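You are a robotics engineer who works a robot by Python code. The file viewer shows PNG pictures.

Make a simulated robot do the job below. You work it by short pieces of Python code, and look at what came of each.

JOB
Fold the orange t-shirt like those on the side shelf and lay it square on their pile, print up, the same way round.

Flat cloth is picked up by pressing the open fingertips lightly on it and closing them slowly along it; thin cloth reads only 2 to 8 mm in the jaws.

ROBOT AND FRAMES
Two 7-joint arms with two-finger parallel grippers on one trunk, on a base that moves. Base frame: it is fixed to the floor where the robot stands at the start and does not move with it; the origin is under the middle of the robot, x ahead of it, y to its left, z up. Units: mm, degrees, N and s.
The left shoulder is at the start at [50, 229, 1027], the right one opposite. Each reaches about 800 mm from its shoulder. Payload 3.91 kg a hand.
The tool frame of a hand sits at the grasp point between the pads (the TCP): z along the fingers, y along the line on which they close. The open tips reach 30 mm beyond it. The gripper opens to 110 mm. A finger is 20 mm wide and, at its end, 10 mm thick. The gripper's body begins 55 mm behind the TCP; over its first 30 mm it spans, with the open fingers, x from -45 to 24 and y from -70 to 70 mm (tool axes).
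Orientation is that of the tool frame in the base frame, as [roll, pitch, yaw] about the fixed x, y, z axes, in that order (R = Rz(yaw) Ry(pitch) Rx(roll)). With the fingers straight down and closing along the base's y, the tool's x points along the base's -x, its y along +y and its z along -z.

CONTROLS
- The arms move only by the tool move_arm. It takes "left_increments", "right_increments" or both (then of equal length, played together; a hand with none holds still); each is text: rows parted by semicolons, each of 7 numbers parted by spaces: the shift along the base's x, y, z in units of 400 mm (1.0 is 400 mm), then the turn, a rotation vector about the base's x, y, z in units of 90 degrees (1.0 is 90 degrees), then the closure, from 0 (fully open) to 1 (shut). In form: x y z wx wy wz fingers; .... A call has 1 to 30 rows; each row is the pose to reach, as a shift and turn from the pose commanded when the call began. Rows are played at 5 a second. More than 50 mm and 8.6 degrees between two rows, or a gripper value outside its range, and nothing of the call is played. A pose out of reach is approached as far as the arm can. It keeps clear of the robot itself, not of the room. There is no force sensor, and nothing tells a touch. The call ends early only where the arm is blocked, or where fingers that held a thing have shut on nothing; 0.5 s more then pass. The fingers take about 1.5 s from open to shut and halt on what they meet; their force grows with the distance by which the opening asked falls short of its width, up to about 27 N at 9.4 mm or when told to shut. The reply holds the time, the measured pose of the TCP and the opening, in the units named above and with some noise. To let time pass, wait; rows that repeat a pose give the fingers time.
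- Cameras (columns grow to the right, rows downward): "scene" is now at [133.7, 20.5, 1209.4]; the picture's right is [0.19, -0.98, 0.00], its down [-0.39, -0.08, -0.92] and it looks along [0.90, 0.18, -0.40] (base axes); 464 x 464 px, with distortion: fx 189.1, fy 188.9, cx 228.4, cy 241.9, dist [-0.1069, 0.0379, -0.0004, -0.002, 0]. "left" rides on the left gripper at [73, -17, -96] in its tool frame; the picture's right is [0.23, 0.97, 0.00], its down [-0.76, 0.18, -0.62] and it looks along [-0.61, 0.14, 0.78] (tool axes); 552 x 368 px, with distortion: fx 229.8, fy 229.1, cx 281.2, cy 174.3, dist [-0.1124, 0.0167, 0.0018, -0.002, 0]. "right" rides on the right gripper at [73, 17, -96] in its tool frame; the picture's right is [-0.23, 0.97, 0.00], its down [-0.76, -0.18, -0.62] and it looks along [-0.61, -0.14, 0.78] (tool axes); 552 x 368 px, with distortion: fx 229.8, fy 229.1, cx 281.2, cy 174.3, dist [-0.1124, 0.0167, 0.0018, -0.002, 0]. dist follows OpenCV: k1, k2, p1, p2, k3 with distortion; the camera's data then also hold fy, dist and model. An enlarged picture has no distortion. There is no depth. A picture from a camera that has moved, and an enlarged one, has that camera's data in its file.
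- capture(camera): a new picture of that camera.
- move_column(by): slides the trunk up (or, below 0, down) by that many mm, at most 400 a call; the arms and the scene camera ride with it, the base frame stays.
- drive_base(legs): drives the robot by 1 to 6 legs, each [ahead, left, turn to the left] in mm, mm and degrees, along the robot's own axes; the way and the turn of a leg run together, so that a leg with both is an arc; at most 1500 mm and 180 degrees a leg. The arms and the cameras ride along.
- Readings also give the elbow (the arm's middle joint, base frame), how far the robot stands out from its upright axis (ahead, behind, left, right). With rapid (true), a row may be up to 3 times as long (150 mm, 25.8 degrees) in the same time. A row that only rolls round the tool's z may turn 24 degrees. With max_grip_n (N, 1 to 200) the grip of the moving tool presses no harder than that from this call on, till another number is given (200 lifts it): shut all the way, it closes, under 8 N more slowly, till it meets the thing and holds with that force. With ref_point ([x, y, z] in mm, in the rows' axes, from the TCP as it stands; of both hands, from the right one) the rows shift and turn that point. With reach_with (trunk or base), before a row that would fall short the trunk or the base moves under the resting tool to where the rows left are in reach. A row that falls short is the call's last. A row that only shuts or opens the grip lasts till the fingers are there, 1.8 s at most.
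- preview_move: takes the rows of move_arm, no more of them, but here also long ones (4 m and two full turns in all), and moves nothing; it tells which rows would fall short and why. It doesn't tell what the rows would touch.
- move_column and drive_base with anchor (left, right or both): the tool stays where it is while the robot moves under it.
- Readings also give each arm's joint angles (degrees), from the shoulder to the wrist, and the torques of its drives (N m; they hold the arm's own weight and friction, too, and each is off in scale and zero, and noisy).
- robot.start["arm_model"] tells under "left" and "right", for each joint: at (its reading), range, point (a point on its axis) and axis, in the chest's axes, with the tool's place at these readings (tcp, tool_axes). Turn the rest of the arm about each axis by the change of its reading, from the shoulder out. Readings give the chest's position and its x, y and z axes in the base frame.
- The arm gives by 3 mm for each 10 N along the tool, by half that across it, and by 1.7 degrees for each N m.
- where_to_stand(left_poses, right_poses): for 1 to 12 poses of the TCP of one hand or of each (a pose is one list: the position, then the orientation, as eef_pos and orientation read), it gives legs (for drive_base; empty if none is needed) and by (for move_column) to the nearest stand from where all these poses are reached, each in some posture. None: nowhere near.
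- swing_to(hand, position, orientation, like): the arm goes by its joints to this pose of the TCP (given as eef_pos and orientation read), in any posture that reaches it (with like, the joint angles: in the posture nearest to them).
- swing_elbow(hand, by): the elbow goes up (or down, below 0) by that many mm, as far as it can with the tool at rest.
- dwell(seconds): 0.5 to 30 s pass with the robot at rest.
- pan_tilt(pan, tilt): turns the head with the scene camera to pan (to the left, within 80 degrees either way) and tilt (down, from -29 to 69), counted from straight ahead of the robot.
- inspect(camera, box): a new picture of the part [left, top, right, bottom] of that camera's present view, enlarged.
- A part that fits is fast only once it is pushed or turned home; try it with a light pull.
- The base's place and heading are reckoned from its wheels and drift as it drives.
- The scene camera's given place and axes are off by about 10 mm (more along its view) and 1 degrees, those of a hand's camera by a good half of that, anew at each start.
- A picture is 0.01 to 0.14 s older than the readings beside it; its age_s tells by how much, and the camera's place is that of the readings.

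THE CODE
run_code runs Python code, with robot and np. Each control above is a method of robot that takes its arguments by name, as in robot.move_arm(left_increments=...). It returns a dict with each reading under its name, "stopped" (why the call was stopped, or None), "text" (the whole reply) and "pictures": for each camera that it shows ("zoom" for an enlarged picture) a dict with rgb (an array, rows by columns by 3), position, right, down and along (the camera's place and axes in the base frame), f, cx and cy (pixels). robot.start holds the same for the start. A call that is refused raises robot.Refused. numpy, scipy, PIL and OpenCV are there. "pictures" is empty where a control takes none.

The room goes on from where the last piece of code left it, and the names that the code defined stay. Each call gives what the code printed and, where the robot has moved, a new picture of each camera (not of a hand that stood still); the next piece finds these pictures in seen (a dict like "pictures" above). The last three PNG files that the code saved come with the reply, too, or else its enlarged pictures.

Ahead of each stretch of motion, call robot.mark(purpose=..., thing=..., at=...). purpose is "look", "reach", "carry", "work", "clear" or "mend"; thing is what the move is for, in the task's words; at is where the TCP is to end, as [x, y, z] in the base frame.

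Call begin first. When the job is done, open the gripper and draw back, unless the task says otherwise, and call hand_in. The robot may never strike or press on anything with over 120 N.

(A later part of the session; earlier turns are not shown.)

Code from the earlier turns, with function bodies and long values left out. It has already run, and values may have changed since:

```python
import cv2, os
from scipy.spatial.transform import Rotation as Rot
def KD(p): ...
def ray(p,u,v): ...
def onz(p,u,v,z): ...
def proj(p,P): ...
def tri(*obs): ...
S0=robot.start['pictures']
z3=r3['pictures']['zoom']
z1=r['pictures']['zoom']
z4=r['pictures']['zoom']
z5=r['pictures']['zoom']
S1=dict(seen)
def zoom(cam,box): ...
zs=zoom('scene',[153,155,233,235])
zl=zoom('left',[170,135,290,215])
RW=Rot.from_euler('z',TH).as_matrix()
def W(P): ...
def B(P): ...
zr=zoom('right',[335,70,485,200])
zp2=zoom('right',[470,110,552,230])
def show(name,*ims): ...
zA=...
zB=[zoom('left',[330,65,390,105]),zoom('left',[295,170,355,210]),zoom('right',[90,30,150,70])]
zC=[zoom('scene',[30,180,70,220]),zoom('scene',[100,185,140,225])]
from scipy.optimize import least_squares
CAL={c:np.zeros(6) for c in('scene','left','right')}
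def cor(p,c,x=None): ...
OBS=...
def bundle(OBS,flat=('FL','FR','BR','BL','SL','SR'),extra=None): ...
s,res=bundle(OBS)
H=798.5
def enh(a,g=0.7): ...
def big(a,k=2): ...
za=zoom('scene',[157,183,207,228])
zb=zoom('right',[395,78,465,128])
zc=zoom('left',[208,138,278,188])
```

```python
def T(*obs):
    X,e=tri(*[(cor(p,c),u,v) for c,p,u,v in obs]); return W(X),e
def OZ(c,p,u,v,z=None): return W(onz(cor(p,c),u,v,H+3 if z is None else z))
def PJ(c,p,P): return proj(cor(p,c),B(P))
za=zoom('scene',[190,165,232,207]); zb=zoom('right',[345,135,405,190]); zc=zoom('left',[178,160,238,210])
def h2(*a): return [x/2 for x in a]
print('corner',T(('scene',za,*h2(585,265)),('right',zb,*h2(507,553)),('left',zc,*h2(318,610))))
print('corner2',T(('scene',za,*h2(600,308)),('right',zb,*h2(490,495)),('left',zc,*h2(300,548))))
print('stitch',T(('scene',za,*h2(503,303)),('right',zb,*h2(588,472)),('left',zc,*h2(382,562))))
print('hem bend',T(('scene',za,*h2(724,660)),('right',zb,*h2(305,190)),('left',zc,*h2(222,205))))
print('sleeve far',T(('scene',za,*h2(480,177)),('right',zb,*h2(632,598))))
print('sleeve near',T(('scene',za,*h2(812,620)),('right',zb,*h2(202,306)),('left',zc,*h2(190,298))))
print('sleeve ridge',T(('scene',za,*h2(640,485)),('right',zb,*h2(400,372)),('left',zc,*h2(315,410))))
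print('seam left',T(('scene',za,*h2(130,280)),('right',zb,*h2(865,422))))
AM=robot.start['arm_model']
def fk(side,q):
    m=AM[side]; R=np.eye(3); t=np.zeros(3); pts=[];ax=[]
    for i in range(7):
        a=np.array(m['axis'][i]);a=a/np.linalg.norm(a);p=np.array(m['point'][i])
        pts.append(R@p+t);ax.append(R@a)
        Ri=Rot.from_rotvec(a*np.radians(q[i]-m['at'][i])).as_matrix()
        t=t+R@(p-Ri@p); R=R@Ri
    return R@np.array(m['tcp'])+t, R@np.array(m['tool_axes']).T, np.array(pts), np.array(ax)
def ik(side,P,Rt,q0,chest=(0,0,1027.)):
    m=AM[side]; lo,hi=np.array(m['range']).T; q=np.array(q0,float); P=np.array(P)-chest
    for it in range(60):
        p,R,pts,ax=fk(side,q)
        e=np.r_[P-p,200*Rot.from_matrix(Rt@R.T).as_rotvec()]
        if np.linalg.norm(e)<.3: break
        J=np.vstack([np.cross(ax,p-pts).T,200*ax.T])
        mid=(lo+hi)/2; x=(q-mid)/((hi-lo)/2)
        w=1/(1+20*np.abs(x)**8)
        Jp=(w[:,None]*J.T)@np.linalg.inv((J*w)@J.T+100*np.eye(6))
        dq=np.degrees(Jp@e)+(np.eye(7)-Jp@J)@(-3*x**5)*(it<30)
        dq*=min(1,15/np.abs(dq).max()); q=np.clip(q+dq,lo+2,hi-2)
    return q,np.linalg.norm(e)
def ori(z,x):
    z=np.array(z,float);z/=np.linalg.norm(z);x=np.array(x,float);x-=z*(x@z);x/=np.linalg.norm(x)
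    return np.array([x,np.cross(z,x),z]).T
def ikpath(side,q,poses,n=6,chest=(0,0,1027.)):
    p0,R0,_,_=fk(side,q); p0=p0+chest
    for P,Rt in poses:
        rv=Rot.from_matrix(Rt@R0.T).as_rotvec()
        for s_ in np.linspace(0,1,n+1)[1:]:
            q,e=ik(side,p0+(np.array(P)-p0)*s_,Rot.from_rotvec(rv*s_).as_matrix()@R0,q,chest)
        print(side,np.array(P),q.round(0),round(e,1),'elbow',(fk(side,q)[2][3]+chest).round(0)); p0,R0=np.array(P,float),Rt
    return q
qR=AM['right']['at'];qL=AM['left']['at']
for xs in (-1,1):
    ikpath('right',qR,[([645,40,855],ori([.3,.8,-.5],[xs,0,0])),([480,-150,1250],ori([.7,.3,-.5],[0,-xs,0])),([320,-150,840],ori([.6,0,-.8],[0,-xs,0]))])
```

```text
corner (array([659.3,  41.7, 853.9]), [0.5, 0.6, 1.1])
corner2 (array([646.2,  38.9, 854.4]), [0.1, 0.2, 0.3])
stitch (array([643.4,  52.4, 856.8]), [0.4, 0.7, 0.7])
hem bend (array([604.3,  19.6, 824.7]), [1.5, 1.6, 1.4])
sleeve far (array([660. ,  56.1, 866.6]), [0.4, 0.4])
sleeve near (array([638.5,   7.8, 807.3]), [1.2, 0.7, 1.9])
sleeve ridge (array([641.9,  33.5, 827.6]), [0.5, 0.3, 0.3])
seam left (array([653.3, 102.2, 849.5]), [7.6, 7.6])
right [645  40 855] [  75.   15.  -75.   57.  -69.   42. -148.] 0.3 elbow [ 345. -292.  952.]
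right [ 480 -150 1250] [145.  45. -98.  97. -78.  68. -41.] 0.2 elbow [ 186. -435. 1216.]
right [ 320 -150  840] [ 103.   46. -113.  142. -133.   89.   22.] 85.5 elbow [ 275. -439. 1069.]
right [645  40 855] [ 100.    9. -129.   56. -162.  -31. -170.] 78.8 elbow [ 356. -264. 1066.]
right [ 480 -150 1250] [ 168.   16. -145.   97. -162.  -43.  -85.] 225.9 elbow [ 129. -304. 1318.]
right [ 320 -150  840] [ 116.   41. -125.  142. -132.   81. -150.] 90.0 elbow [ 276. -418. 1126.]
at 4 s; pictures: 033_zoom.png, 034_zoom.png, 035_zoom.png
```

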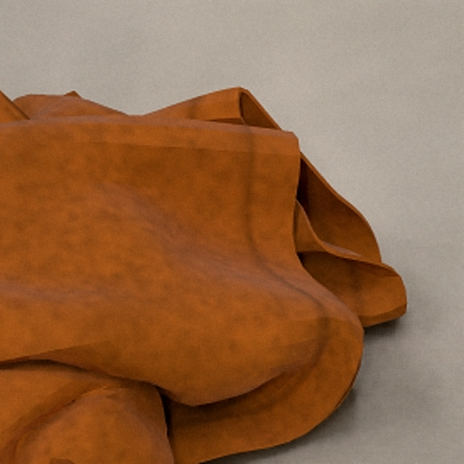

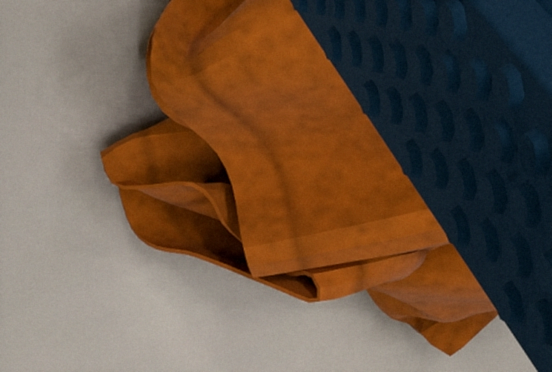

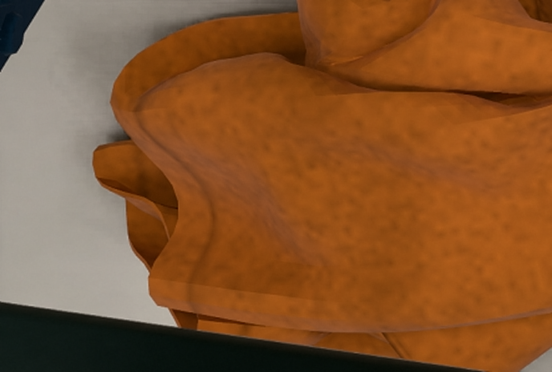

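```python
from scipy.interpolate import PchipInterpolator, CubicHermiteSpline
from scipy.spatial.transform import Slerp
CMD={}; LAST={}
def sync(r,hands=('left','right')):
    for h in hands:
        g=CMD[h][2] if h in CMD else 0.
        CMD[h]=[W(r[h+'_eef_pos']),RW.T@Rot.from_euler('xyz',r[h+'_orientation'],degrees=True).as_matrix(),g]
def G(w): return float(np.clip(1-w/110.,0,1))
def mkrows(h,keys,n):
    P0,R0,g0=CMD[h]
    ts=[0];Ps=[P0];Rs=[R0];gs=[g0]
    for t,P,R,g in keys:
        ts.append(t);Ps.append(Ps[-1] if P is None else np.array(P,float));Rs.append(Rs[-1] if R is None else R);gs.append(gs[-1] if g is None else g)
    ts=np.array(ts,float);Ps=np.array(Ps);tt=np.minimum(np.arange(1,n+1),ts[-1])
    def sp(Y):
        Y=np.array(Y,float); d=PchipInterpolator(ts,Y).derivative()(ts)
        d[0]=.5*(Y[1]-Y[0])/(ts[1]-ts[0]); d[-1]=.3*(Y[-1]-Y[-2])/(ts[-1]-ts[-2])
        return CubicHermiteSpline(ts,Y,d)(tt)
    Pt=sp(Ps); RR=Rot.from_matrix(np.array(Rs))
    cum=np.r_[0,np.cumsum([(RR[i+1]*RR[i].inv()).magnitude()+1e-6 for i in range(len(ts)-1)])]
    Rt=Slerp(cum,RR)(np.clip(sp(cum),0,cum[-1])).as_matrix(); gt=np.interp(tt,ts,gs)
    rows=[np.r_[RW@(P-P0)/400,RW@Rot.from_matrix(R@R0.T).as_rotvec()/(np.pi/2),g] for P,R,g in zip(Pt,Rt,gt)]
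    st=np.linalg.norm(np.diff(np.vstack([P0,Pt]),axis=0),axis=1).max()
    A=Rot.from_matrix(np.concatenate([[R0],Rt])); an=np.degrees((A[1:]*A[:-1].inv()).magnitude()).max()
    return '; '.join(' '.join('%.5f'%v for v in r) for r in rows),[Pt[-1],Rt[-1],gt[-1]],(round(st),round(an,1))
def rep(r):
    LAST.update(r)
    for h in('left','right'):
        R=RW.T@Rot.from_euler('xyz',r[h+'_orientation'],degrees=True).as_matrix()
        print(h,W(r[h+'_eef_pos']),'err',W(r[h+'_eef_pos'])-CMD[h][0],'%.1fdeg'%np.degrees(Rot.from_matrix(R@CMD[h][1].T).magnitude()),'w',r[h+'_grip_width'],'q',np.round(r[h+'_joint angles']).astype(int).tolist(),'elb',W(r[h+'_elbow']).round(0))
    print('t',r['t'],'stopped',r['stopped'],'chest',W(r['chest position']))
def go(L=None,R=None,pre=False,purpose=None,thing='orange t-shirt',**kw):
    n=max(k[-1][0] for k in(L,R) if k); a={};ends={}
    for h,k in(('left',L),('right',R)):
        if k:
            a[h+'_increments'],ends[h],lim=mkrows(h,k,n)
            if pre or ((lim[0]>49 or lim[1]>8.5) and not kw.get('rapid')): print(h,'max step',lim)
    if pre:
        r=robot.preview_move(**a); print(r['text']); return r
    if purpose: robot.mark(purpose=purpose,thing=thing,at=[float(v) for v in B((ends.get('right') or ends['left'])[0])])
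    r=robot.move_arm(**a,**kw)
    CMD.update(ends); rep(r)
    extra=[l for l in r['text'].split('\n') if not any(l.startswith(k) for k in r.keys()) ]
    if extra: print(extra)
    return r
r=robot.capture(camera='scene'); print(r.keys())
now={'left_eef_pos':[560.2,182.9,1140.8],'left_orientation':[-179.9,-0.5,-172.2],'right_eef_pos':[692.1,-57.1,1109.6],'right_orientation':[180,0.3,-172.0]}
sync(r if 'left_eef_pos' in r else now)
zt_=np.array([.22,.85,-.48]);zt_/=np.linalg.norm(zt_)
Rg=ori(zt_,[-1,.25,0]); print(Rg.round(2).tolist())
K=[(7,[560,-75,975],Slerp([0,1],Rot.from_matrix([CMD['right'][1],Rg]))(.62).as_matrix(),G(45)),(13,[622,-35,885],Rg,G(34))]
go(R=K,pre=True)
```

```text
dict_keys(['stopped', 'text', 'taken', 'pictures'])
[[-0.97, 0.12, 0.22], [0.25, 0.47, 0.85], [-0.0, 0.88, -0.48]]
right max step (35, np.float64(6.5))
every row is in reach
at 4 s; pictures: scene
```

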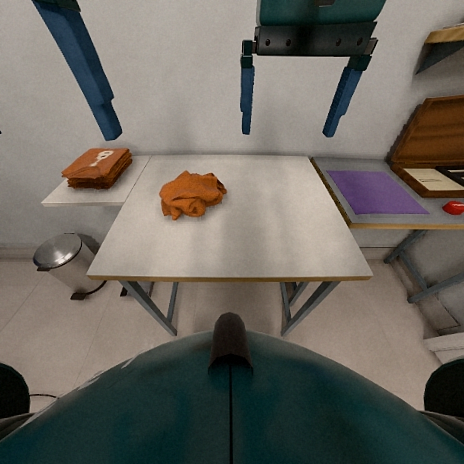

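```python
r=go(R=K,purpose='reach')
zb=zoom('right',[170,40,380,180]); za=zoom('scene',[190,140,260,210])
```

```text
left [ 306.2  172.9 1141. ] err [ 0.3 -0.   0.2] 0.0deg w 110.0 q [157, 41, -112, 105, 143, -103, 60] elb [ 152.  418. 1250.]
right [622.5 -34.9 885.5] err [0.5 0.1 0.5] 0.2deg w 33.0 q [85, 29, -91, 66, -41, 43, -154] elb [ 330. -362. 1002.]
t 6.8 stopped None chest [  -0.6   -1.3 1026.7]
at 7 s; pictures: scene, right, 040_zoom.png, 041_zoom.png
```

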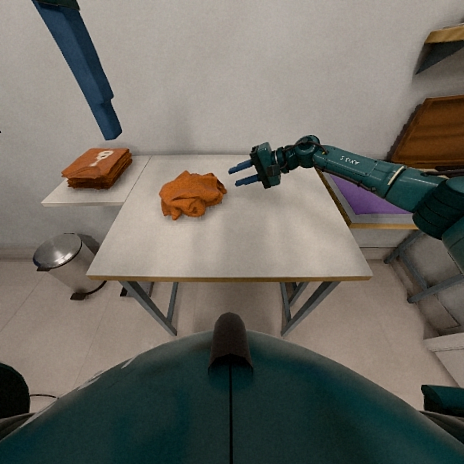

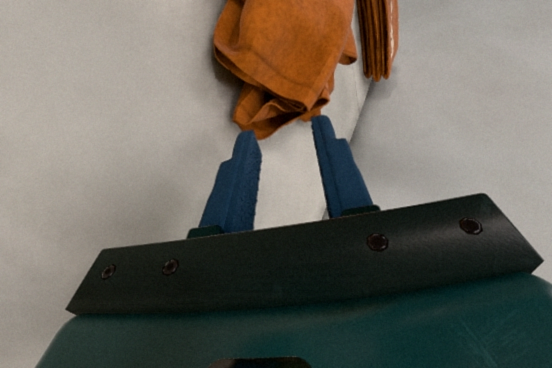

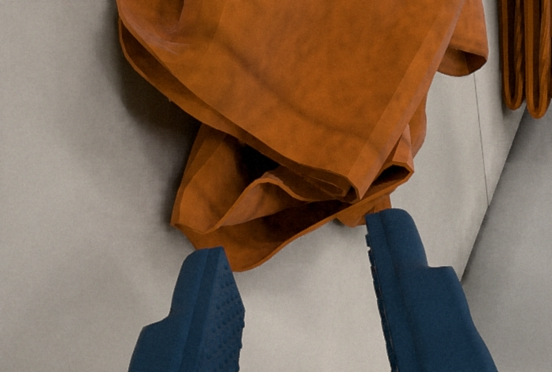

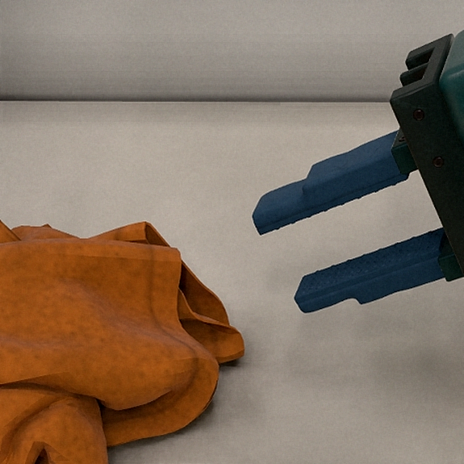

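```python
def TP(h,pt):
    R=RW.T@Rot.from_euler('xyz',LAST[h+'_orientation'],degrees=True).as_matrix()
    return W(LAST[h+'_eef_pos'])+np.array(pt,float)@R.T
tips=[[sx*10,sy*16.5,30] for sy in(1,-1) for sx in(1,-1)]
print(PJ('scene',za,TP('right',tips))); print(PJ('right',zb,TP('right',tips)))
print('corner',T(('scene',za,178,249),('right',zb,360,199)))
print('sleeve far',T(('scene',za,146,222),('right',zb,413,170)))
print('sleeve near',T(('scene',za,243,355),('right',zb,172,222)))
print('ridge',T(('scene',za,193,314),('right',zb,268,179)))
print('hem bend',T(('scene',za,218,368),('right',zb,121,42)))
zb2=zoom('right',[260,80,335,130]); show('a',big(enh(zb2['rgb'])))
```

```text
[[259.8 230.1]
 [270.5 207.8]
 [291.7 290.6]
 [301.3 267.8]]
[[363.9 214.6]
 [376.5 286.4]
 [227.7 244.8]
 [251.1 311.6]]
corner (array([651.9,  40.9, 859.3]), [1.6, 1.6])
sleeve far (array([652.8,  55.6, 872.8]), [1.3, 1.3])
sleeve near (array([634.6,   9.5, 809.4]), [1.4, 1.4])
ridge (array([638.1,  34.4, 832.1]), [2.0, 2.0])
hem bend (array([583.5,  17.2, 831.7]), [5.3, 5.3])
at 7 s; pictures: a.png
```

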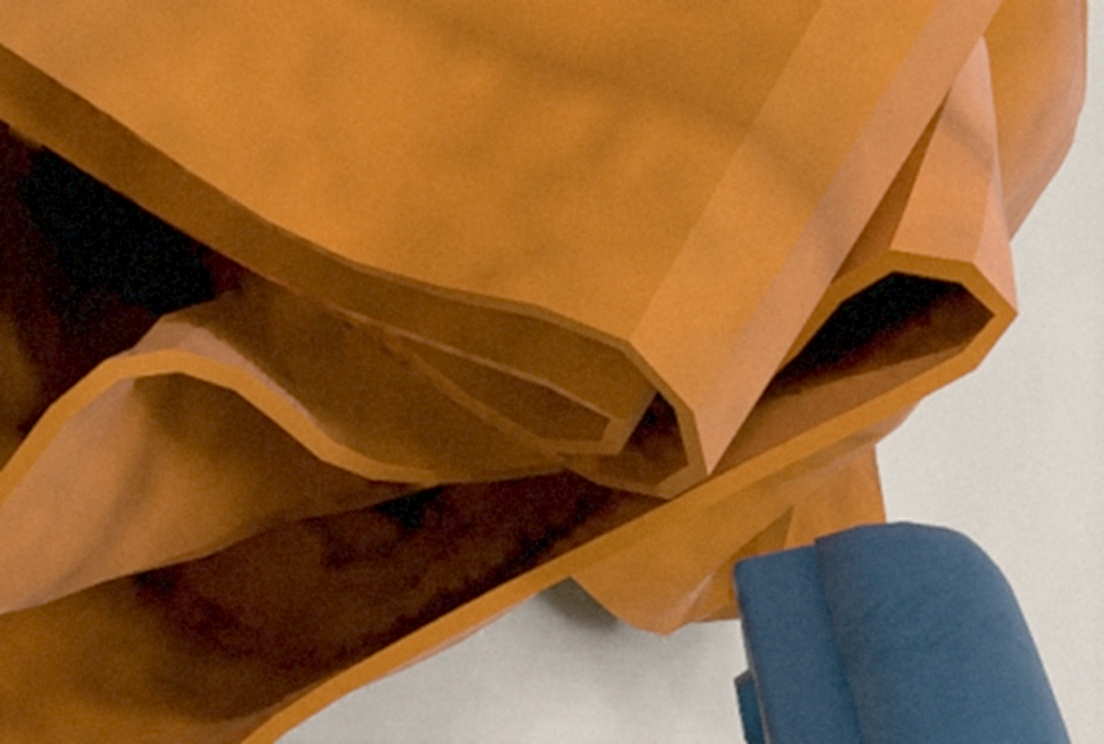

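```python
def dens(c,n=40):
    c=np.array(c,float); return np.vstack([np.linspace(a,b,n,endpoint=False) for a,b in zip(c[:-1],c[1:])]+[c[-1:]])
def curve(c1,p1,pts,c2,p2,cv):
    q1,q2=cor(p1,c1),cor(p2,c2); D=dens(cv,12)
    for u,v in pts:
        best=min((tri((q1,u,v),(q2,*d)) for d in D),key=lambda t:t[1][0])
        print((u,v),W(best[0]),best[1])
zb=zoom('right',[170,40,380,180])
print('hem');curve('right',zb,[(348,181),(328,171),(300,165),(270,148),(235,126),(200,105),(160,78)],'scene',za,[(178,249),(181,262),(179,285),(177,312),(184,328),(200,344),(215,358),(219,375)])
print('sleeve');curve('right',zb,[(300,197),(285,187),(268,179),(250,186),(235,205),(215,226)],'scene',za,[(180,290),(188,303),(194,314),(210,320),(232,326),(242,338)])
show('a',big(enh(zoom('scene',[208,168,238,198])['rgb'])))
```

```text
hem
(348, 181) [644.3  39.8 859.2] [0.1, 0.1]
(328, 171) [639.9  39.3 853.7] [0.1, 0.1]
(300, 165) [638.4  40.5 843.6] [0.1, 0.1]
(270, 148) [632.2  41.4 834.6] [0.2, 0.2]
(235, 126) [618.7  34.4 831.1] [0.1, 0.1]
(200, 105) [605.7  25.7 830.7] [0.0, 0.0]
(160, 78) [593.9  20.3 827.3] [0.1, 0.1]
sleeve
(300, 197) [651.6  41.1 836.6] [1.6, 1.6]
(285, 187) [645.8  38.9 835.5] [0.1, 0.1]
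(268, 179) [639.7  35.6 833.3] [0.1, 0.1]
(250, 186) [639.1  31.5 828.3] [0.0, 0.0]
(235, 205) [642.6  26.3 823.4] [0.1, 0.1]
(215, 226) [642.7  16.4 820.3] [0.0, 0.0]
at 7 s; pictures: a.png
```

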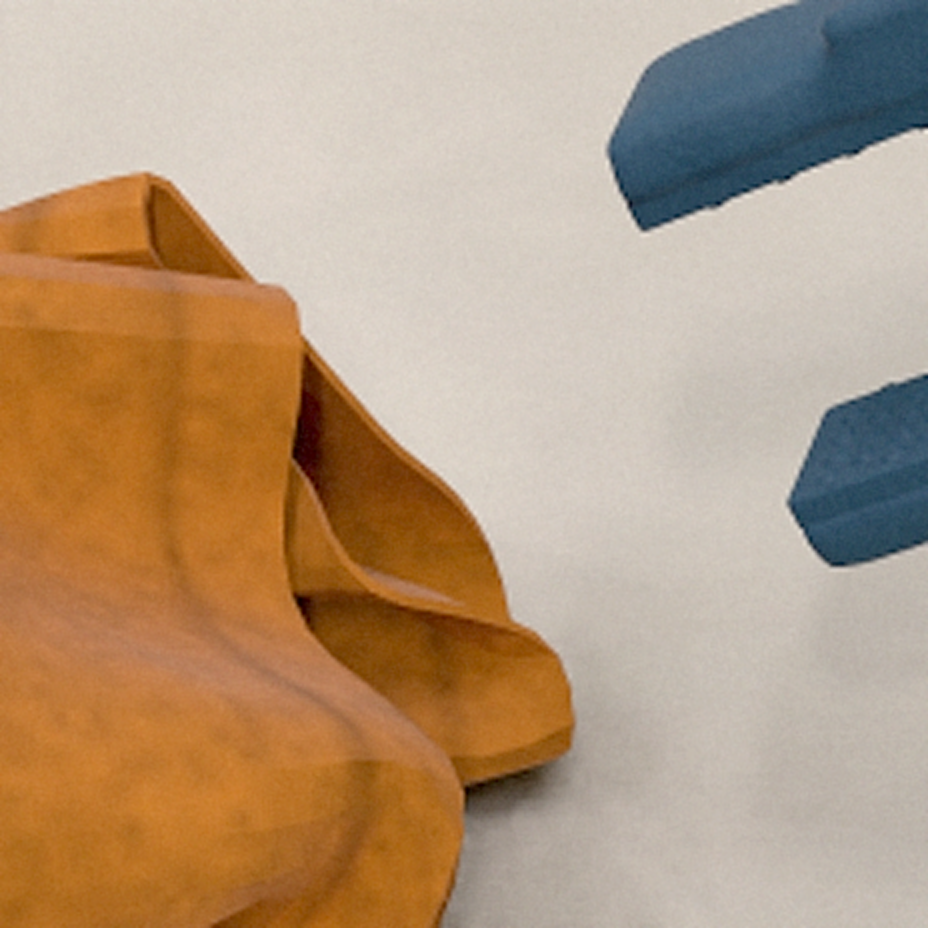

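```python
Rg=ori([.2,.82,-.53],[-1,.22,-.05])
def tcp_from(pt,R,tool): return np.array(pt,float)-R@np.array(tool,float)
lo=[0,-16.5,30]
K=[(3,tcp_from([618,20,828],Rg,lo),Rg,None),(5,tcp_from([621,37,822],Rg,lo),Rg,None),(8,tcp_from([626,59,820],Rg,lo),Rg,None)]
print([k[1] for k in K], (K[-1][1]+Rg@[0,-70,-55]),(K[-1][1]+Rg@[-45,-70,-55]))
r=go(R=K,purpose='reach')
zb=zoom('right',[170,40,380,180]); za=zoom('scene',[190,150,250,210])
```

```text
[array([613.2,   4. , 857.9]), array([616.2,  21. , 851.9]), array([621.2,  43. , 849.9])] [605.  -39.2 820. ] [648.9 -48.6 822. ]
left [ 306.3  173.1 1141.1] err [0.4 0.1 0.3] 0.0deg w 110.0 q [157, 41, -112, 105, 143, -103, 60] elb [ 152.  417. 1248.]
right [621.6  43.7 849.8] err [ 0.4  0.7 -0.1] 0.3deg w 33.0 q [85, 17, -95, 59, -43, 39, -153] elb [ 351. -299.  995.]
t 8.7 stopped None chest [  -0.6   -1.1 1025. ]
at 9 s; pictures: scene, right, 047_zoom.png, 048_zoom.png
```

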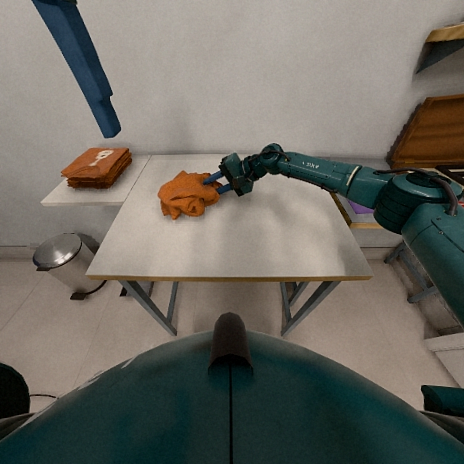

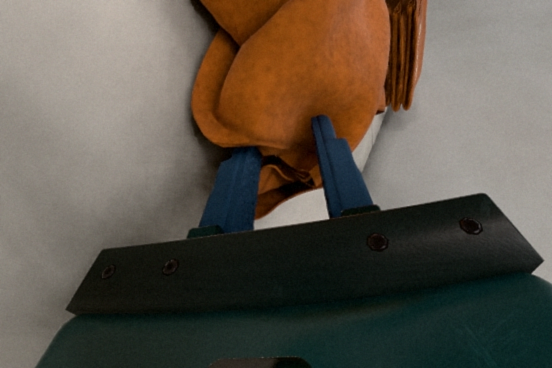

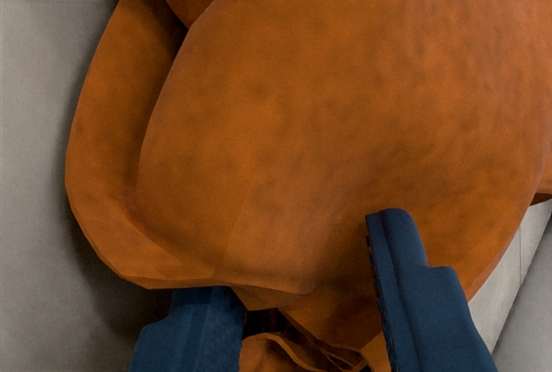

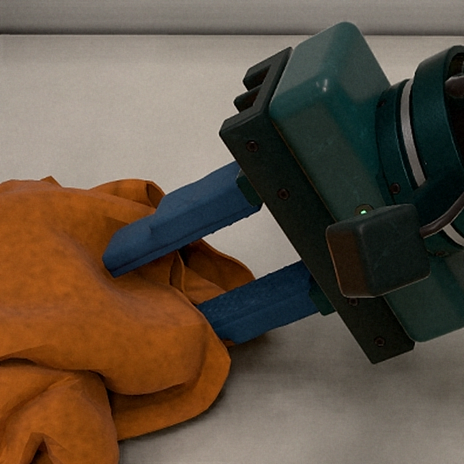

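```python
r=go(R=[(1,None,None,1.)],purpose='reach')
Rtop=ori([.62,.5,-.6],[-.6,.78,0])
K=[(4,[605,30,940],None,None),(16,[520,20,1300],Rtop,None)]
go(R=K,pre=True)
```

```text
left [ 306.2  173.  1141. ] err [0.3 0.1 0.2] 0.0deg w 110.0 q [157, 41, -112, 105, 143, -103, 60] elb [ 152.  417. 1248.]
right [621.5  42.8 850. ] err [ 0.3 -0.2  0.1] 0.4deg w 4.6 q [85, 17, -95, 59, -43, 39, -153] elb [ 351. -300.  995.]
t 14.2 stopped None chest [  -0.7   -1.2 1025. ]
right max step (38, np.float64(4.8))
every row is in reach
at 14 s; pictures: scene, right
```

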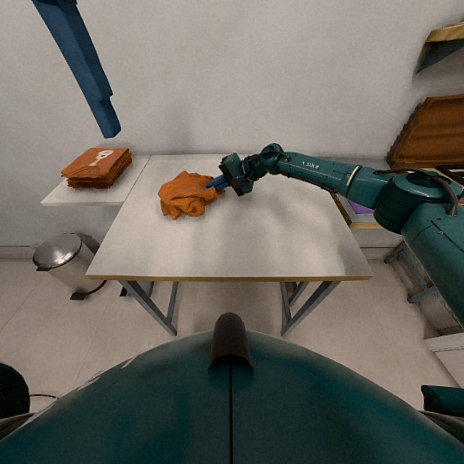

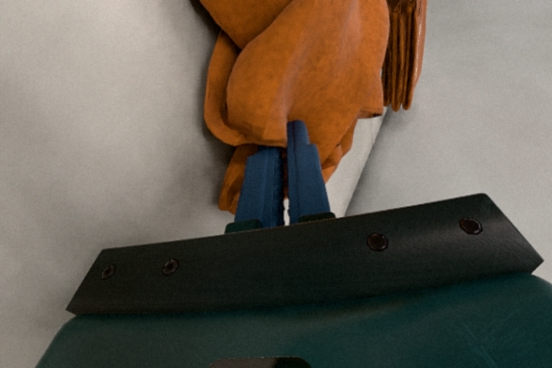

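```python
r=go(R=K,purpose='work')
r=robot.pan_tilt(pan=0,tilt=28)
za=zoom('scene',[120,70,340,290])
```

```text
left [ 306.2  173.  1140.8] err [0.3 0.1 0. ] 0.0deg w 110.0 q [157, 41, -112, 105, 143, -103, 60] elb [ 152.  418. 1250.]
right [ 520.8   20.1 1300.1] err [0.8 0.1 0.1] 0.2deg w 4.6 q [149, 11, -112, 61, -45, 60, -78] elb [ 216. -273. 1287.]
t 17.8 stopped None chest [  -0.6   -0.9 1027. ]
at 20 s; pictures: scene, right, 055_zoom.png
```

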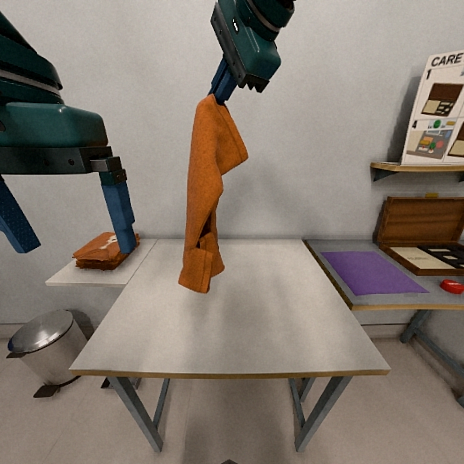

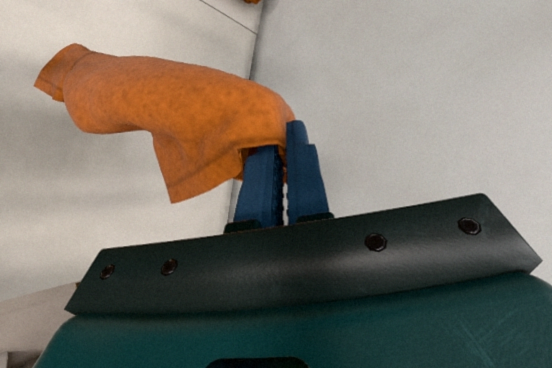

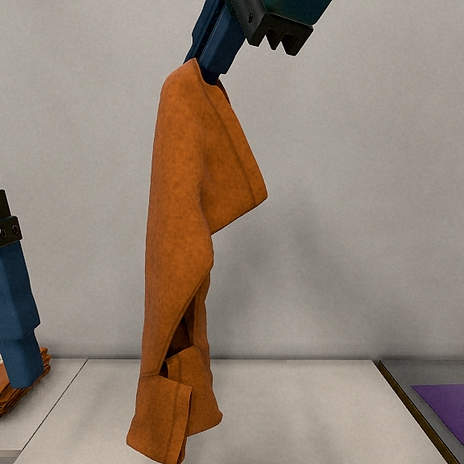

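```python
S2=dict(seen)
za=zoom('scene',[170,80,270,180]); za2=zoom('scene',[150,180,265,295]); zb=zoom('right',[25,25,310,215])
show('a',big(enh(za['rgb'])));show('b',big(enh(za2['rgb'])));show('c',big(enh(zb['rgb'])))
print(T(('scene',S2['scene'],248,158),('right',S2['right'],171,203)))
print(T(('scene',S2['scene'],179,284),('right',S2['right'],74,44)),T(('scene',S2['scene'],207,293),('right',S2['right'],35,85)))
```

```text
(array([ 519.7,  -34.3, 1190. ]), [0.1, 0.1])
(array([477.1, 123.5, 913.1]), [1.5, 1.5]) (array([436.8,  52.3, 923. ]), [2.7, 2.7])
at 21 s; pictures: a.png, b.png, c.png
```

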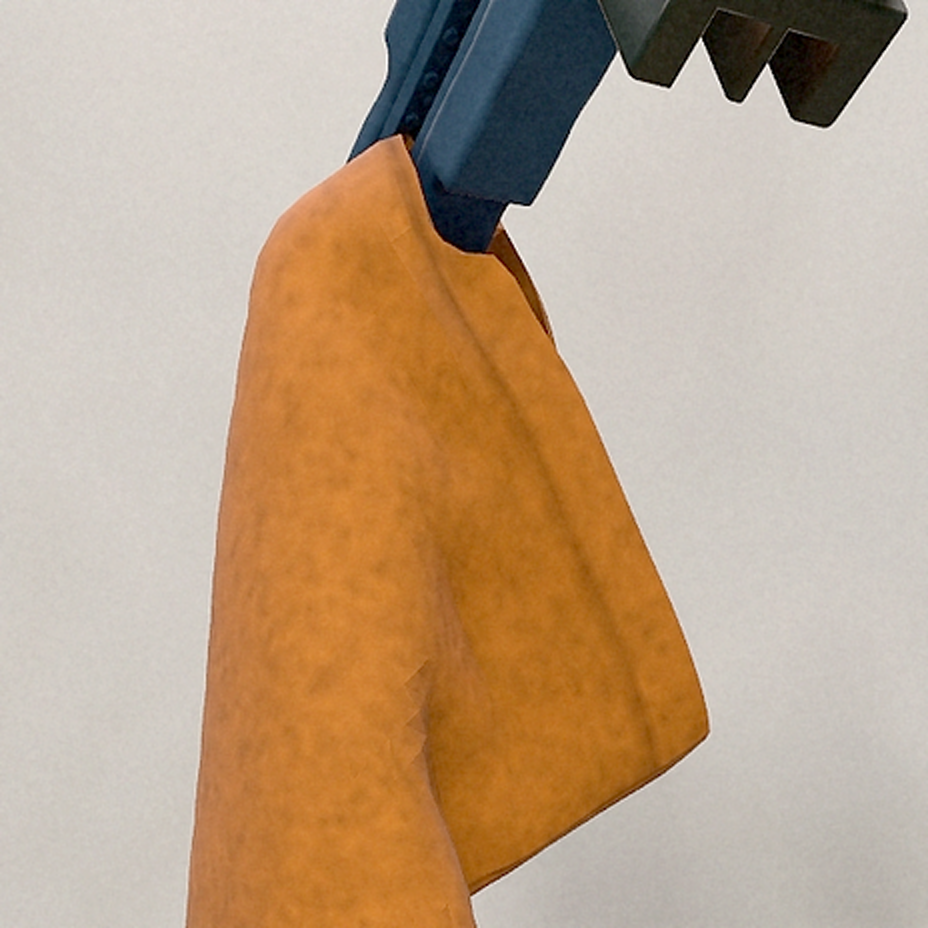

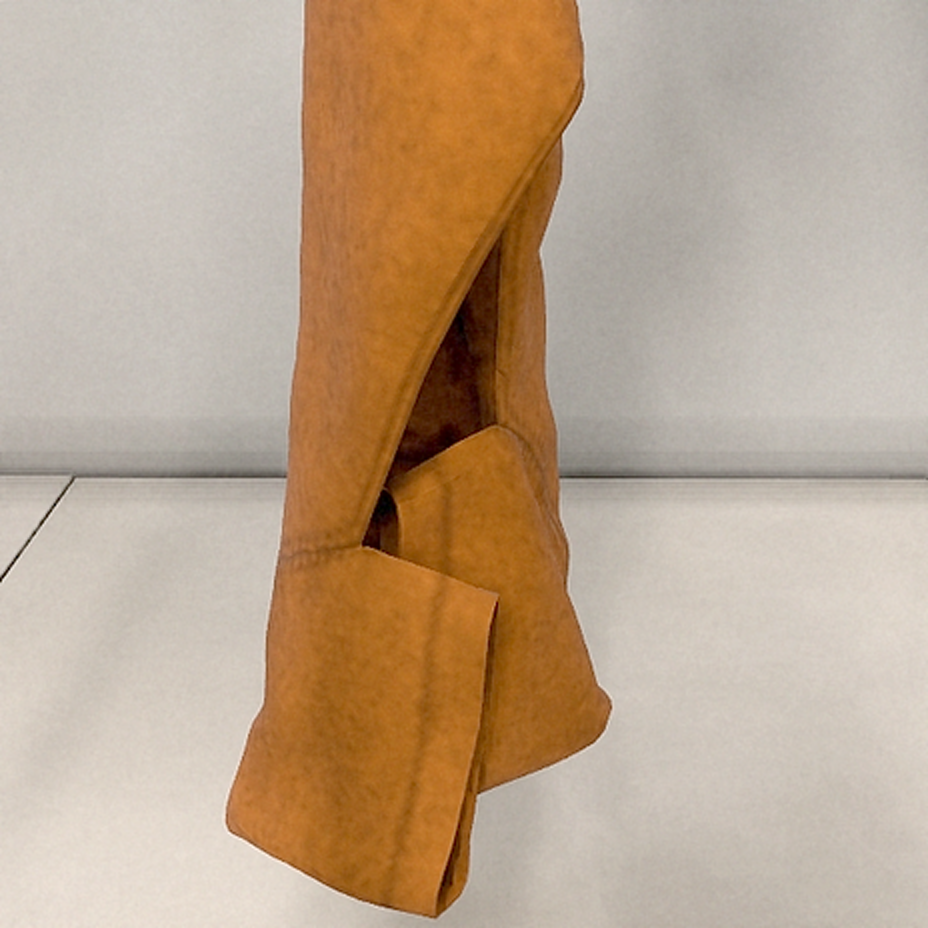

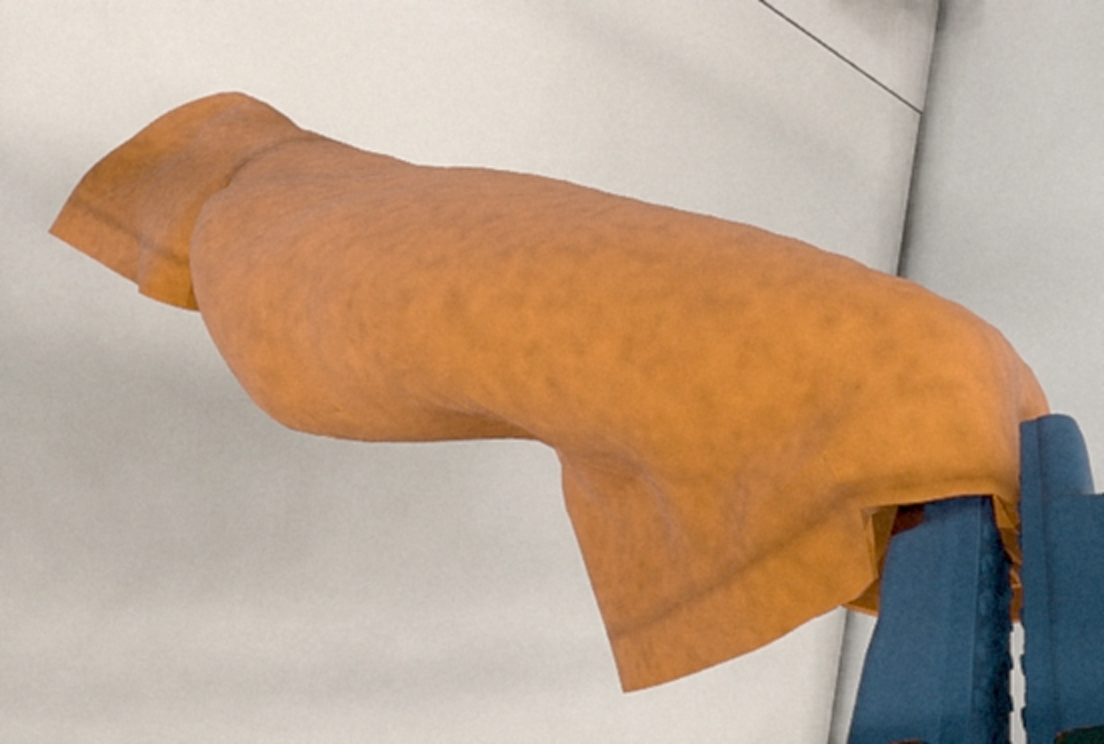

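```python
pl=robot.capture(camera='left')['pictures']['left']
print(PJ('left',pl,[[520,80,1100],[520,100,950]]))
zc=zoom('left',[110,130,290,250]); show('a',big(enh(zc['rgb'])))
```

```text
[[165.1 268.5]
 [209.  189.9]]
at 21 s; pictures: a.png
```

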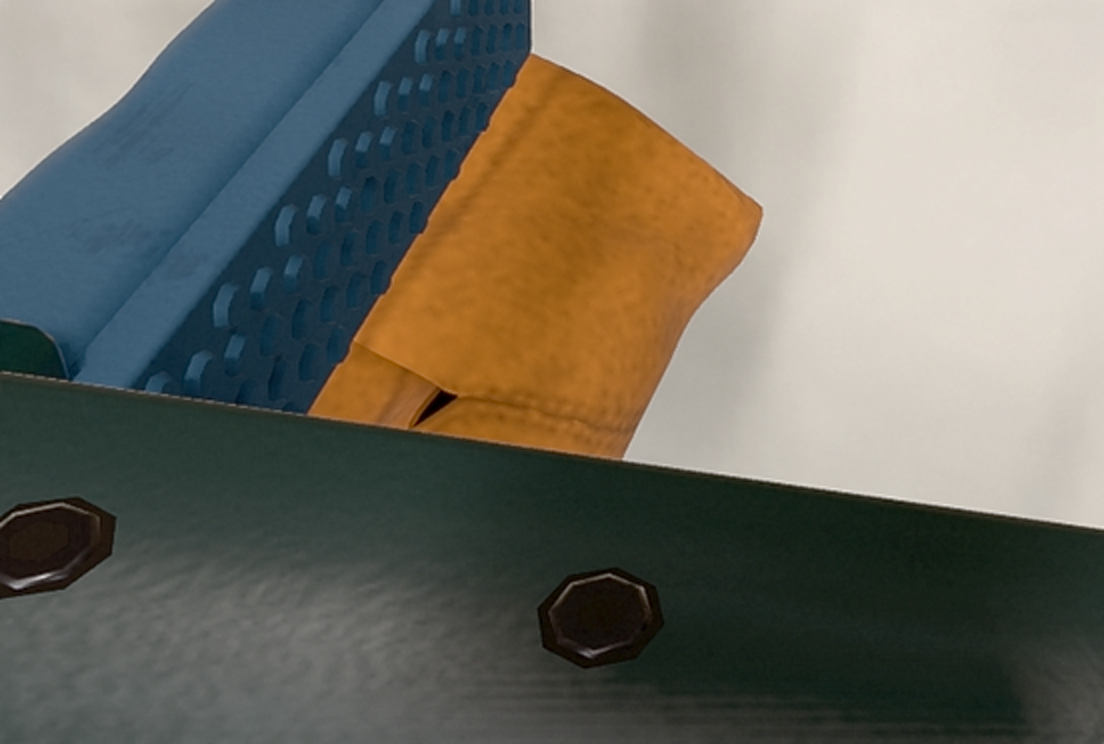

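```python
qL=LAST['left_joint angles'];qR=LAST['right_joint angles']
RL=ori([.75,-.5,-.45],[0,0,1]); RR=ori([.58,0,-.81],[.5,.8,.35])
ikpath('left',qL,[([370,190,1130],RL),([470,30,1150],RL),([520,130,1250],ori([.7,0,-.7],[0,-1,0])),([680,130,1200],ori([.85,0,-.5],[0,-1,0])),([380,130,840],ori([.5,0,-.85],[0,-1,0]))],n=10)
RL2=ori([.75,-.5,-.45],[0,0,-1])
ikpath('left',qL,[([370,190,1130],RL2),([470,30,1150],RL2),([520,130,1250],ori([.7,0,-.7],[0,1,0])),([680,130,1200],ori([.85,0,-.5],[0,1,0])),([380,130,840],ori([.5,0,-.85],[0,1,0]))],n=10)
ikpath('right',qR,[([545,-20,1260],RR)])
for R_ in(RL,RL2):
    print(np.degrees(Rot.from_matrix(R_@CMD['left'][1].T).magnitude()))
    go(L=[(24,[380,200,1130],R_,G(40))],R=[(14,[545,-20,1260],RR,None)],pre=True)
```

```text
left [ 370  190 1130] [ 168.   78. -130.  134.  106.  -49.  170.] 126.4 elbow [  79.  529. 1103.]
left [ 470   30 1150] [ 168.   13. -145.  115.  162.   -3.  170.] 74.9 elbow [ 129.  288. 1321.]
left [ 520  130 1250] [ 147.   25. -106.   78.  103.  -82.  140.] 0.1 elbow [ 212.  345. 1266.]
left [ 680  130 1200] [ 126.   19. -103.   60.   79.  -62.  137.] 0.1 elbow [ 294.  309. 1202.]
left [380 130 840] [  51.   37.  -57.  138.   41. -112.  165.] 0.1 elbow [259. 400. 874.]
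left [ 370  190 1130] [138.  78. -91. 136.  97. -58.  36.] 0.1 elbow [ 107.  528. 1088.]
left [ 470   30 1150] [127.  39. -90. 115.  76. -56.  57.] 0.0 elbow [ 252.  410. 1179.]
left [ 520  130 1250] [138.  27. -93.  78.  93. -90. -39.] 0.0 elbow [ 240.  350. 1241.]
left [ 680  130 1200] [122.  19. -93.  60.  72. -67. -44.] 0.0 elbow [ 306.  312. 1183.]
left [380 130 840] [ 100.   43. -105.  138.   58.  -83.   10.] 0.1 elbow [ 289.  425. 1062.]
right [ 545  -20 1260] [ 144.   -2. -113.   42.  -60.   89.  -13.] 0.2 elbow [ 239. -199. 1272.]
151.08062150796755
left max step (4, np.float64(8.2))
right max step (6, np.float64(6.7))
left hand would fall short: row 19, 20, 21, 22, 23, 24 (row 19: joint 1, 7 at its end (1 is at the shoulder); short by 1.0 mm and 3.0 degrees; another posture of the arm reaches the last pose; with reach_with the robot looks for a place from which the rows are in reach)
71.55795663341415
left max step (4, np.float64(3.9))
right max step (6, np.float64(6.7))
every row is in reach
at 21 s; pictures: scene
```

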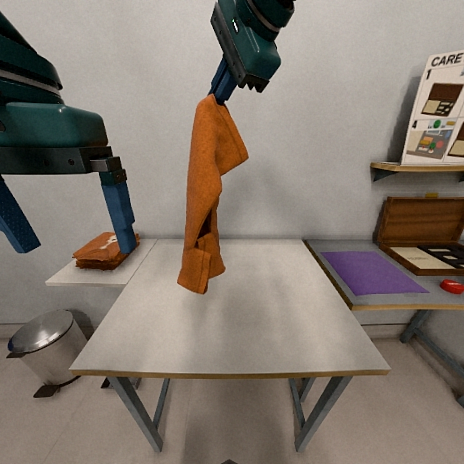

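```python
r=go(L=[(13,[390,190,1135],RL2,G(40))],R=[(13,[545,-20,1260],RR,None)],purpose='reach')
r=robot.dwell(seconds=1)
za=zoom('scene',[120,90,340,310])
```

```text
left [ 389.8  190.7 1135.4] err [-0.2  0.7  0.4] 0.3deg w 40.2 q [141, 76, -97, 132, 97, -56, 34] elb [ 111.  524. 1099.]
right [ 545.4  -19.5 1260.8] err [0.4 0.5 0.8] 0.3deg w 4.0 q [146, -4, -122, 40, -52, 86, -15] elb [ 230. -190. 1277.]
t 24.3 stopped None chest [  -0.7   -0.7 1027.3]
at 26 s; pictures: scene, right, left, 067_zoom.png
```

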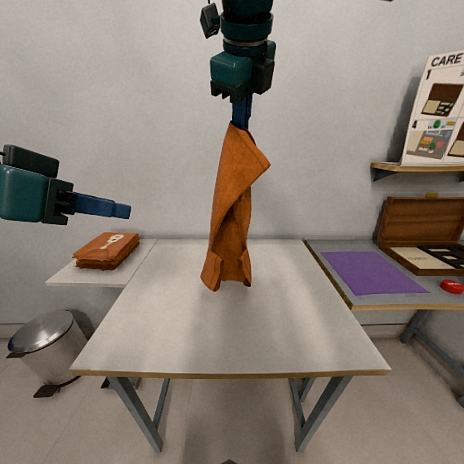

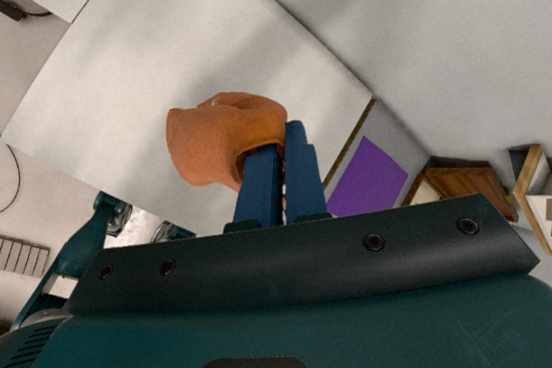

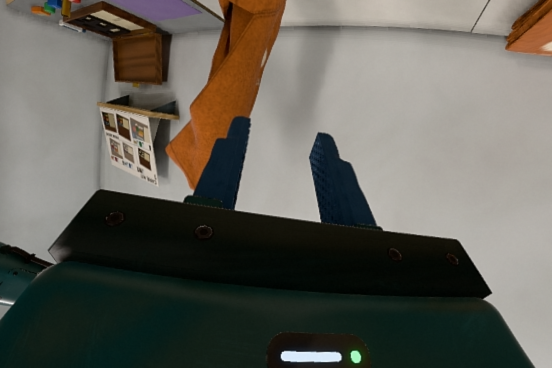

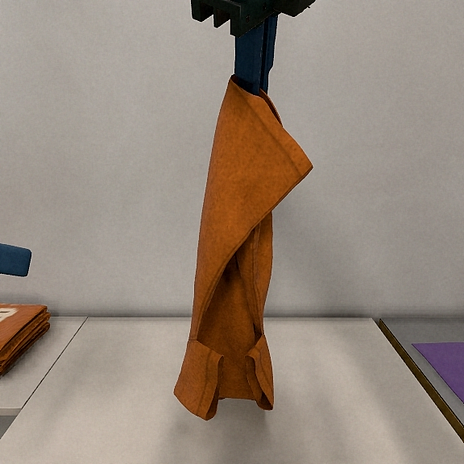

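```python
S3=dict(seen)
za=zoom('scene',[195,110,285,200]); za2=zoom('scene',[175,190,285,300]); zc=zoom('left',[150,0,310,200]); zb=zoom('right',[150,80,310,200])
show('a',big(enh(za['rgb'])),big(enh(za2['rgb'])));show('b',big(enh(zc['rgb'])));show('c',big(enh(zb['rgb'])))
print(T(('scene',S3['scene'],270,166),('left',S3['left'],166,150)))
```

```text
(array([ 517.1,  -76.3, 1180.7]), [4.6, 4.6])
at 27 s; pictures: a.png, b.png, c.png
```

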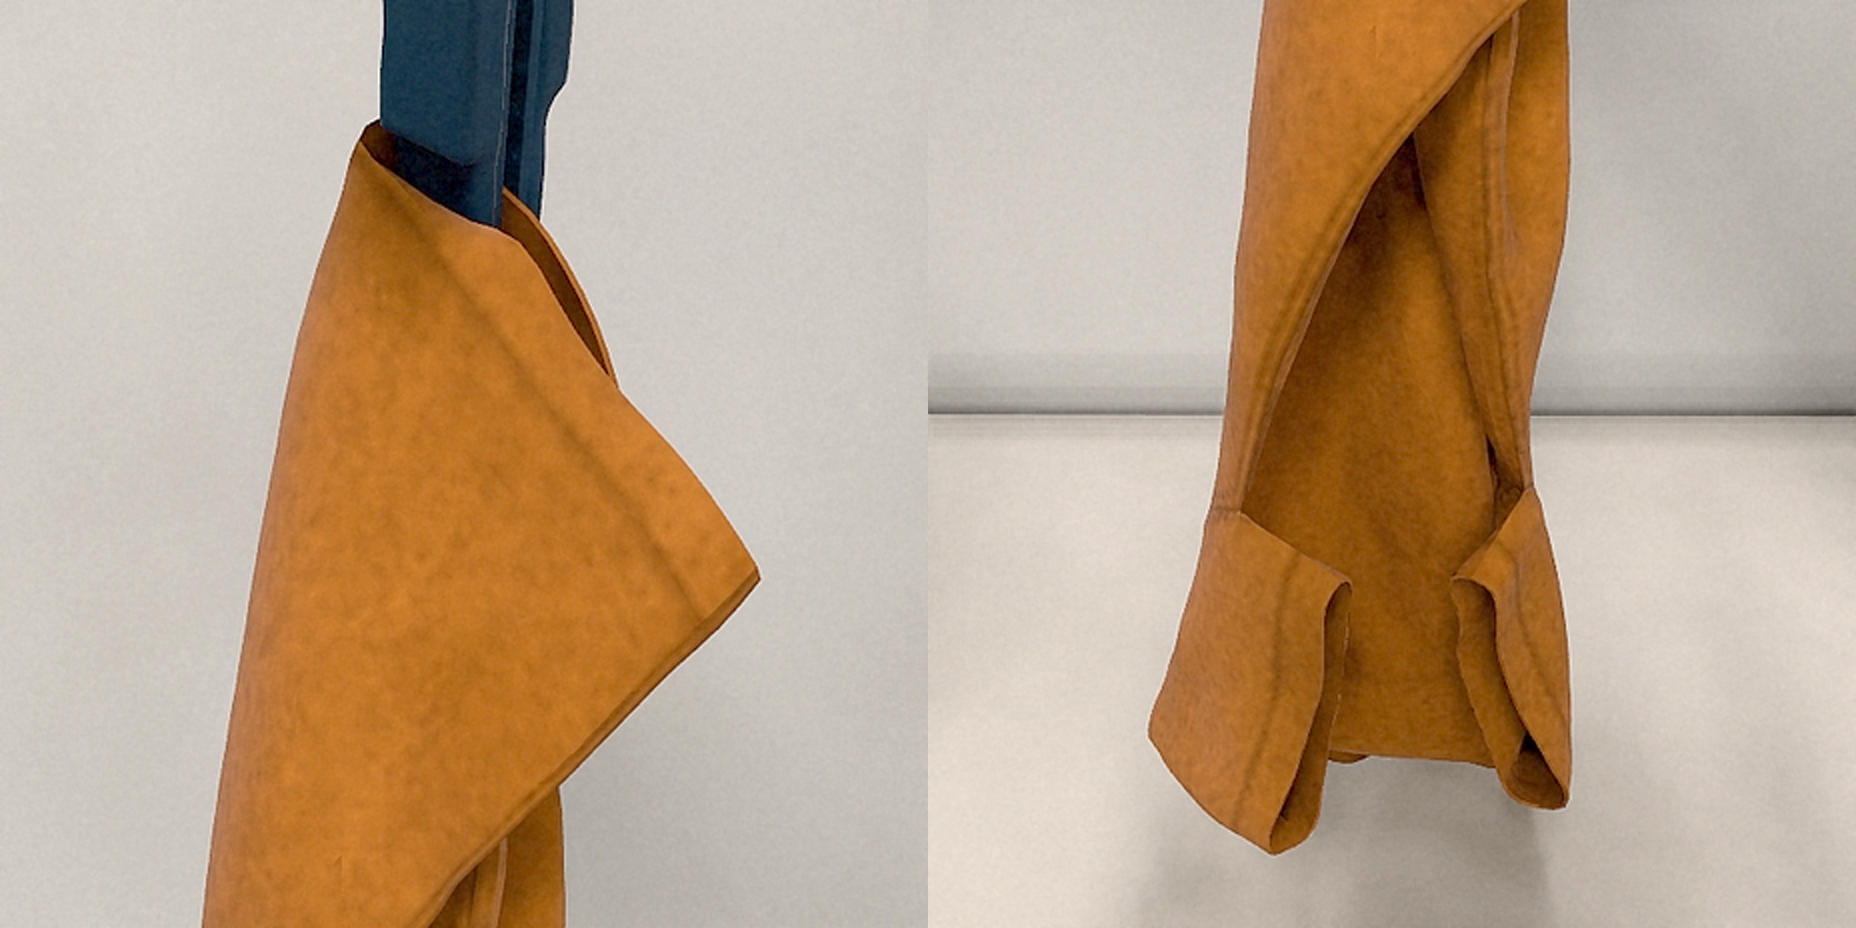

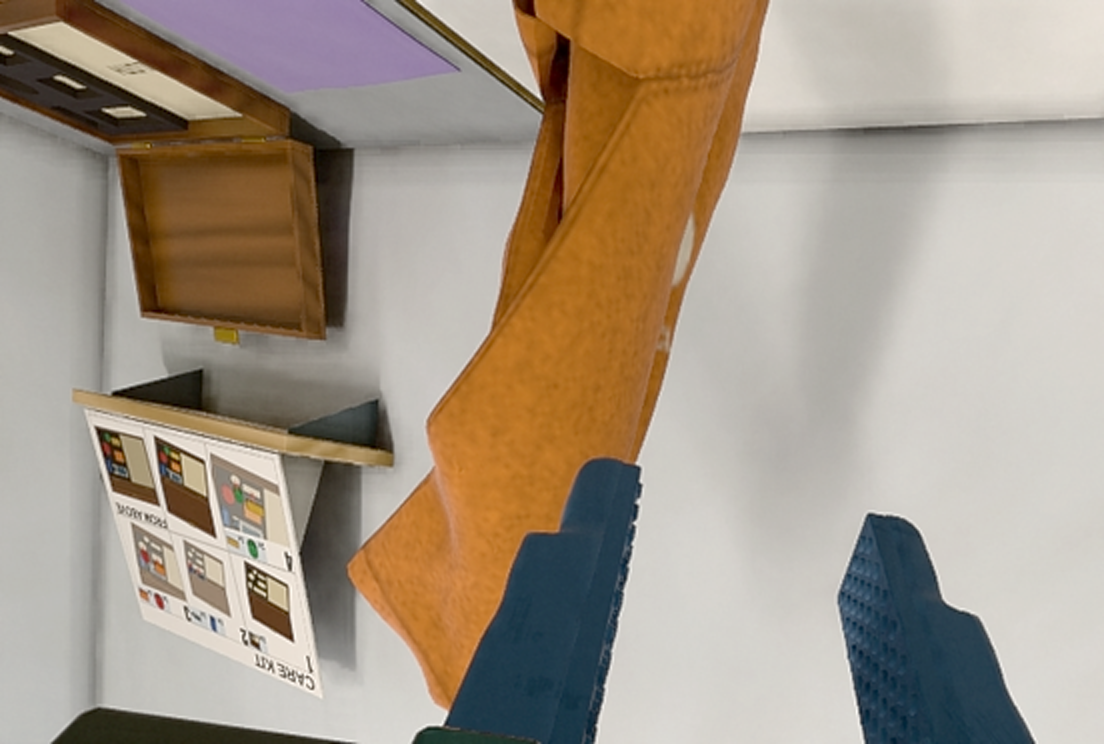

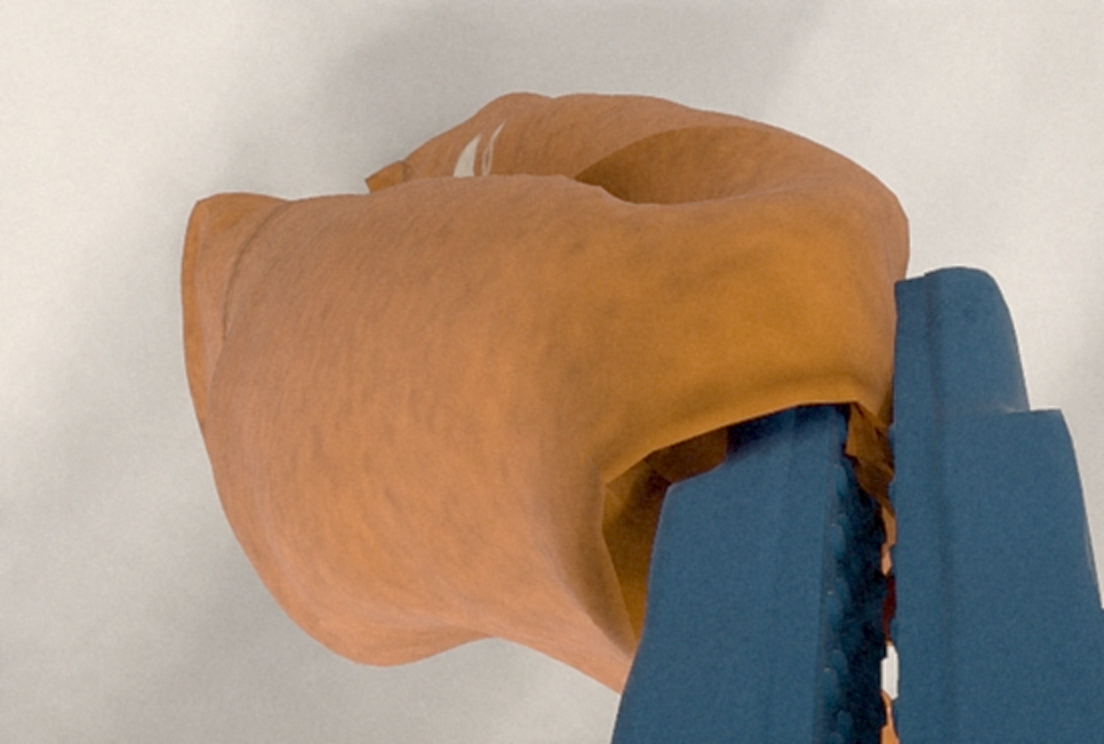

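```python
R0=CMD['right'][1]
RR2=R0@Rot.from_euler('z',135,degrees=True).as_matrix(); print(RR2.round(2).tolist())
K=[(11,None,RR2,None)]
go(R=K,pre=True)
r=go(R=K,purpose='work')
r=robot.dwell(seconds=1)
za=zoom('scene',[120,90,340,310])
```

```text
[[0.11, -0.81, 0.58], [-0.99, -0.13, 0.0], [0.08, -0.58, -0.81]]
right max step (0, np.float64(15.9))
every row is in reach
right max step (0, np.float64(15.9))
left [ 390.   190.2 1135.5] err [-0.   0.2  0.5] 0.2deg w 40.2 q [141, 76, -97, 132, 97, -56, 34] elb [ 111.  524. 1099.]
right [ 545.8  -19.8 1260.3] err [0.8 0.2 0.3] 0.2deg w 4.0 q [147, -5, -125, 40, -48, 86, 119] elb [ 226. -188. 1279.]
t 29.7 stopped None chest [  -0.6   -0.9 1026.5]
at 31 s; pictures: scene, right, 076_zoom.png
```

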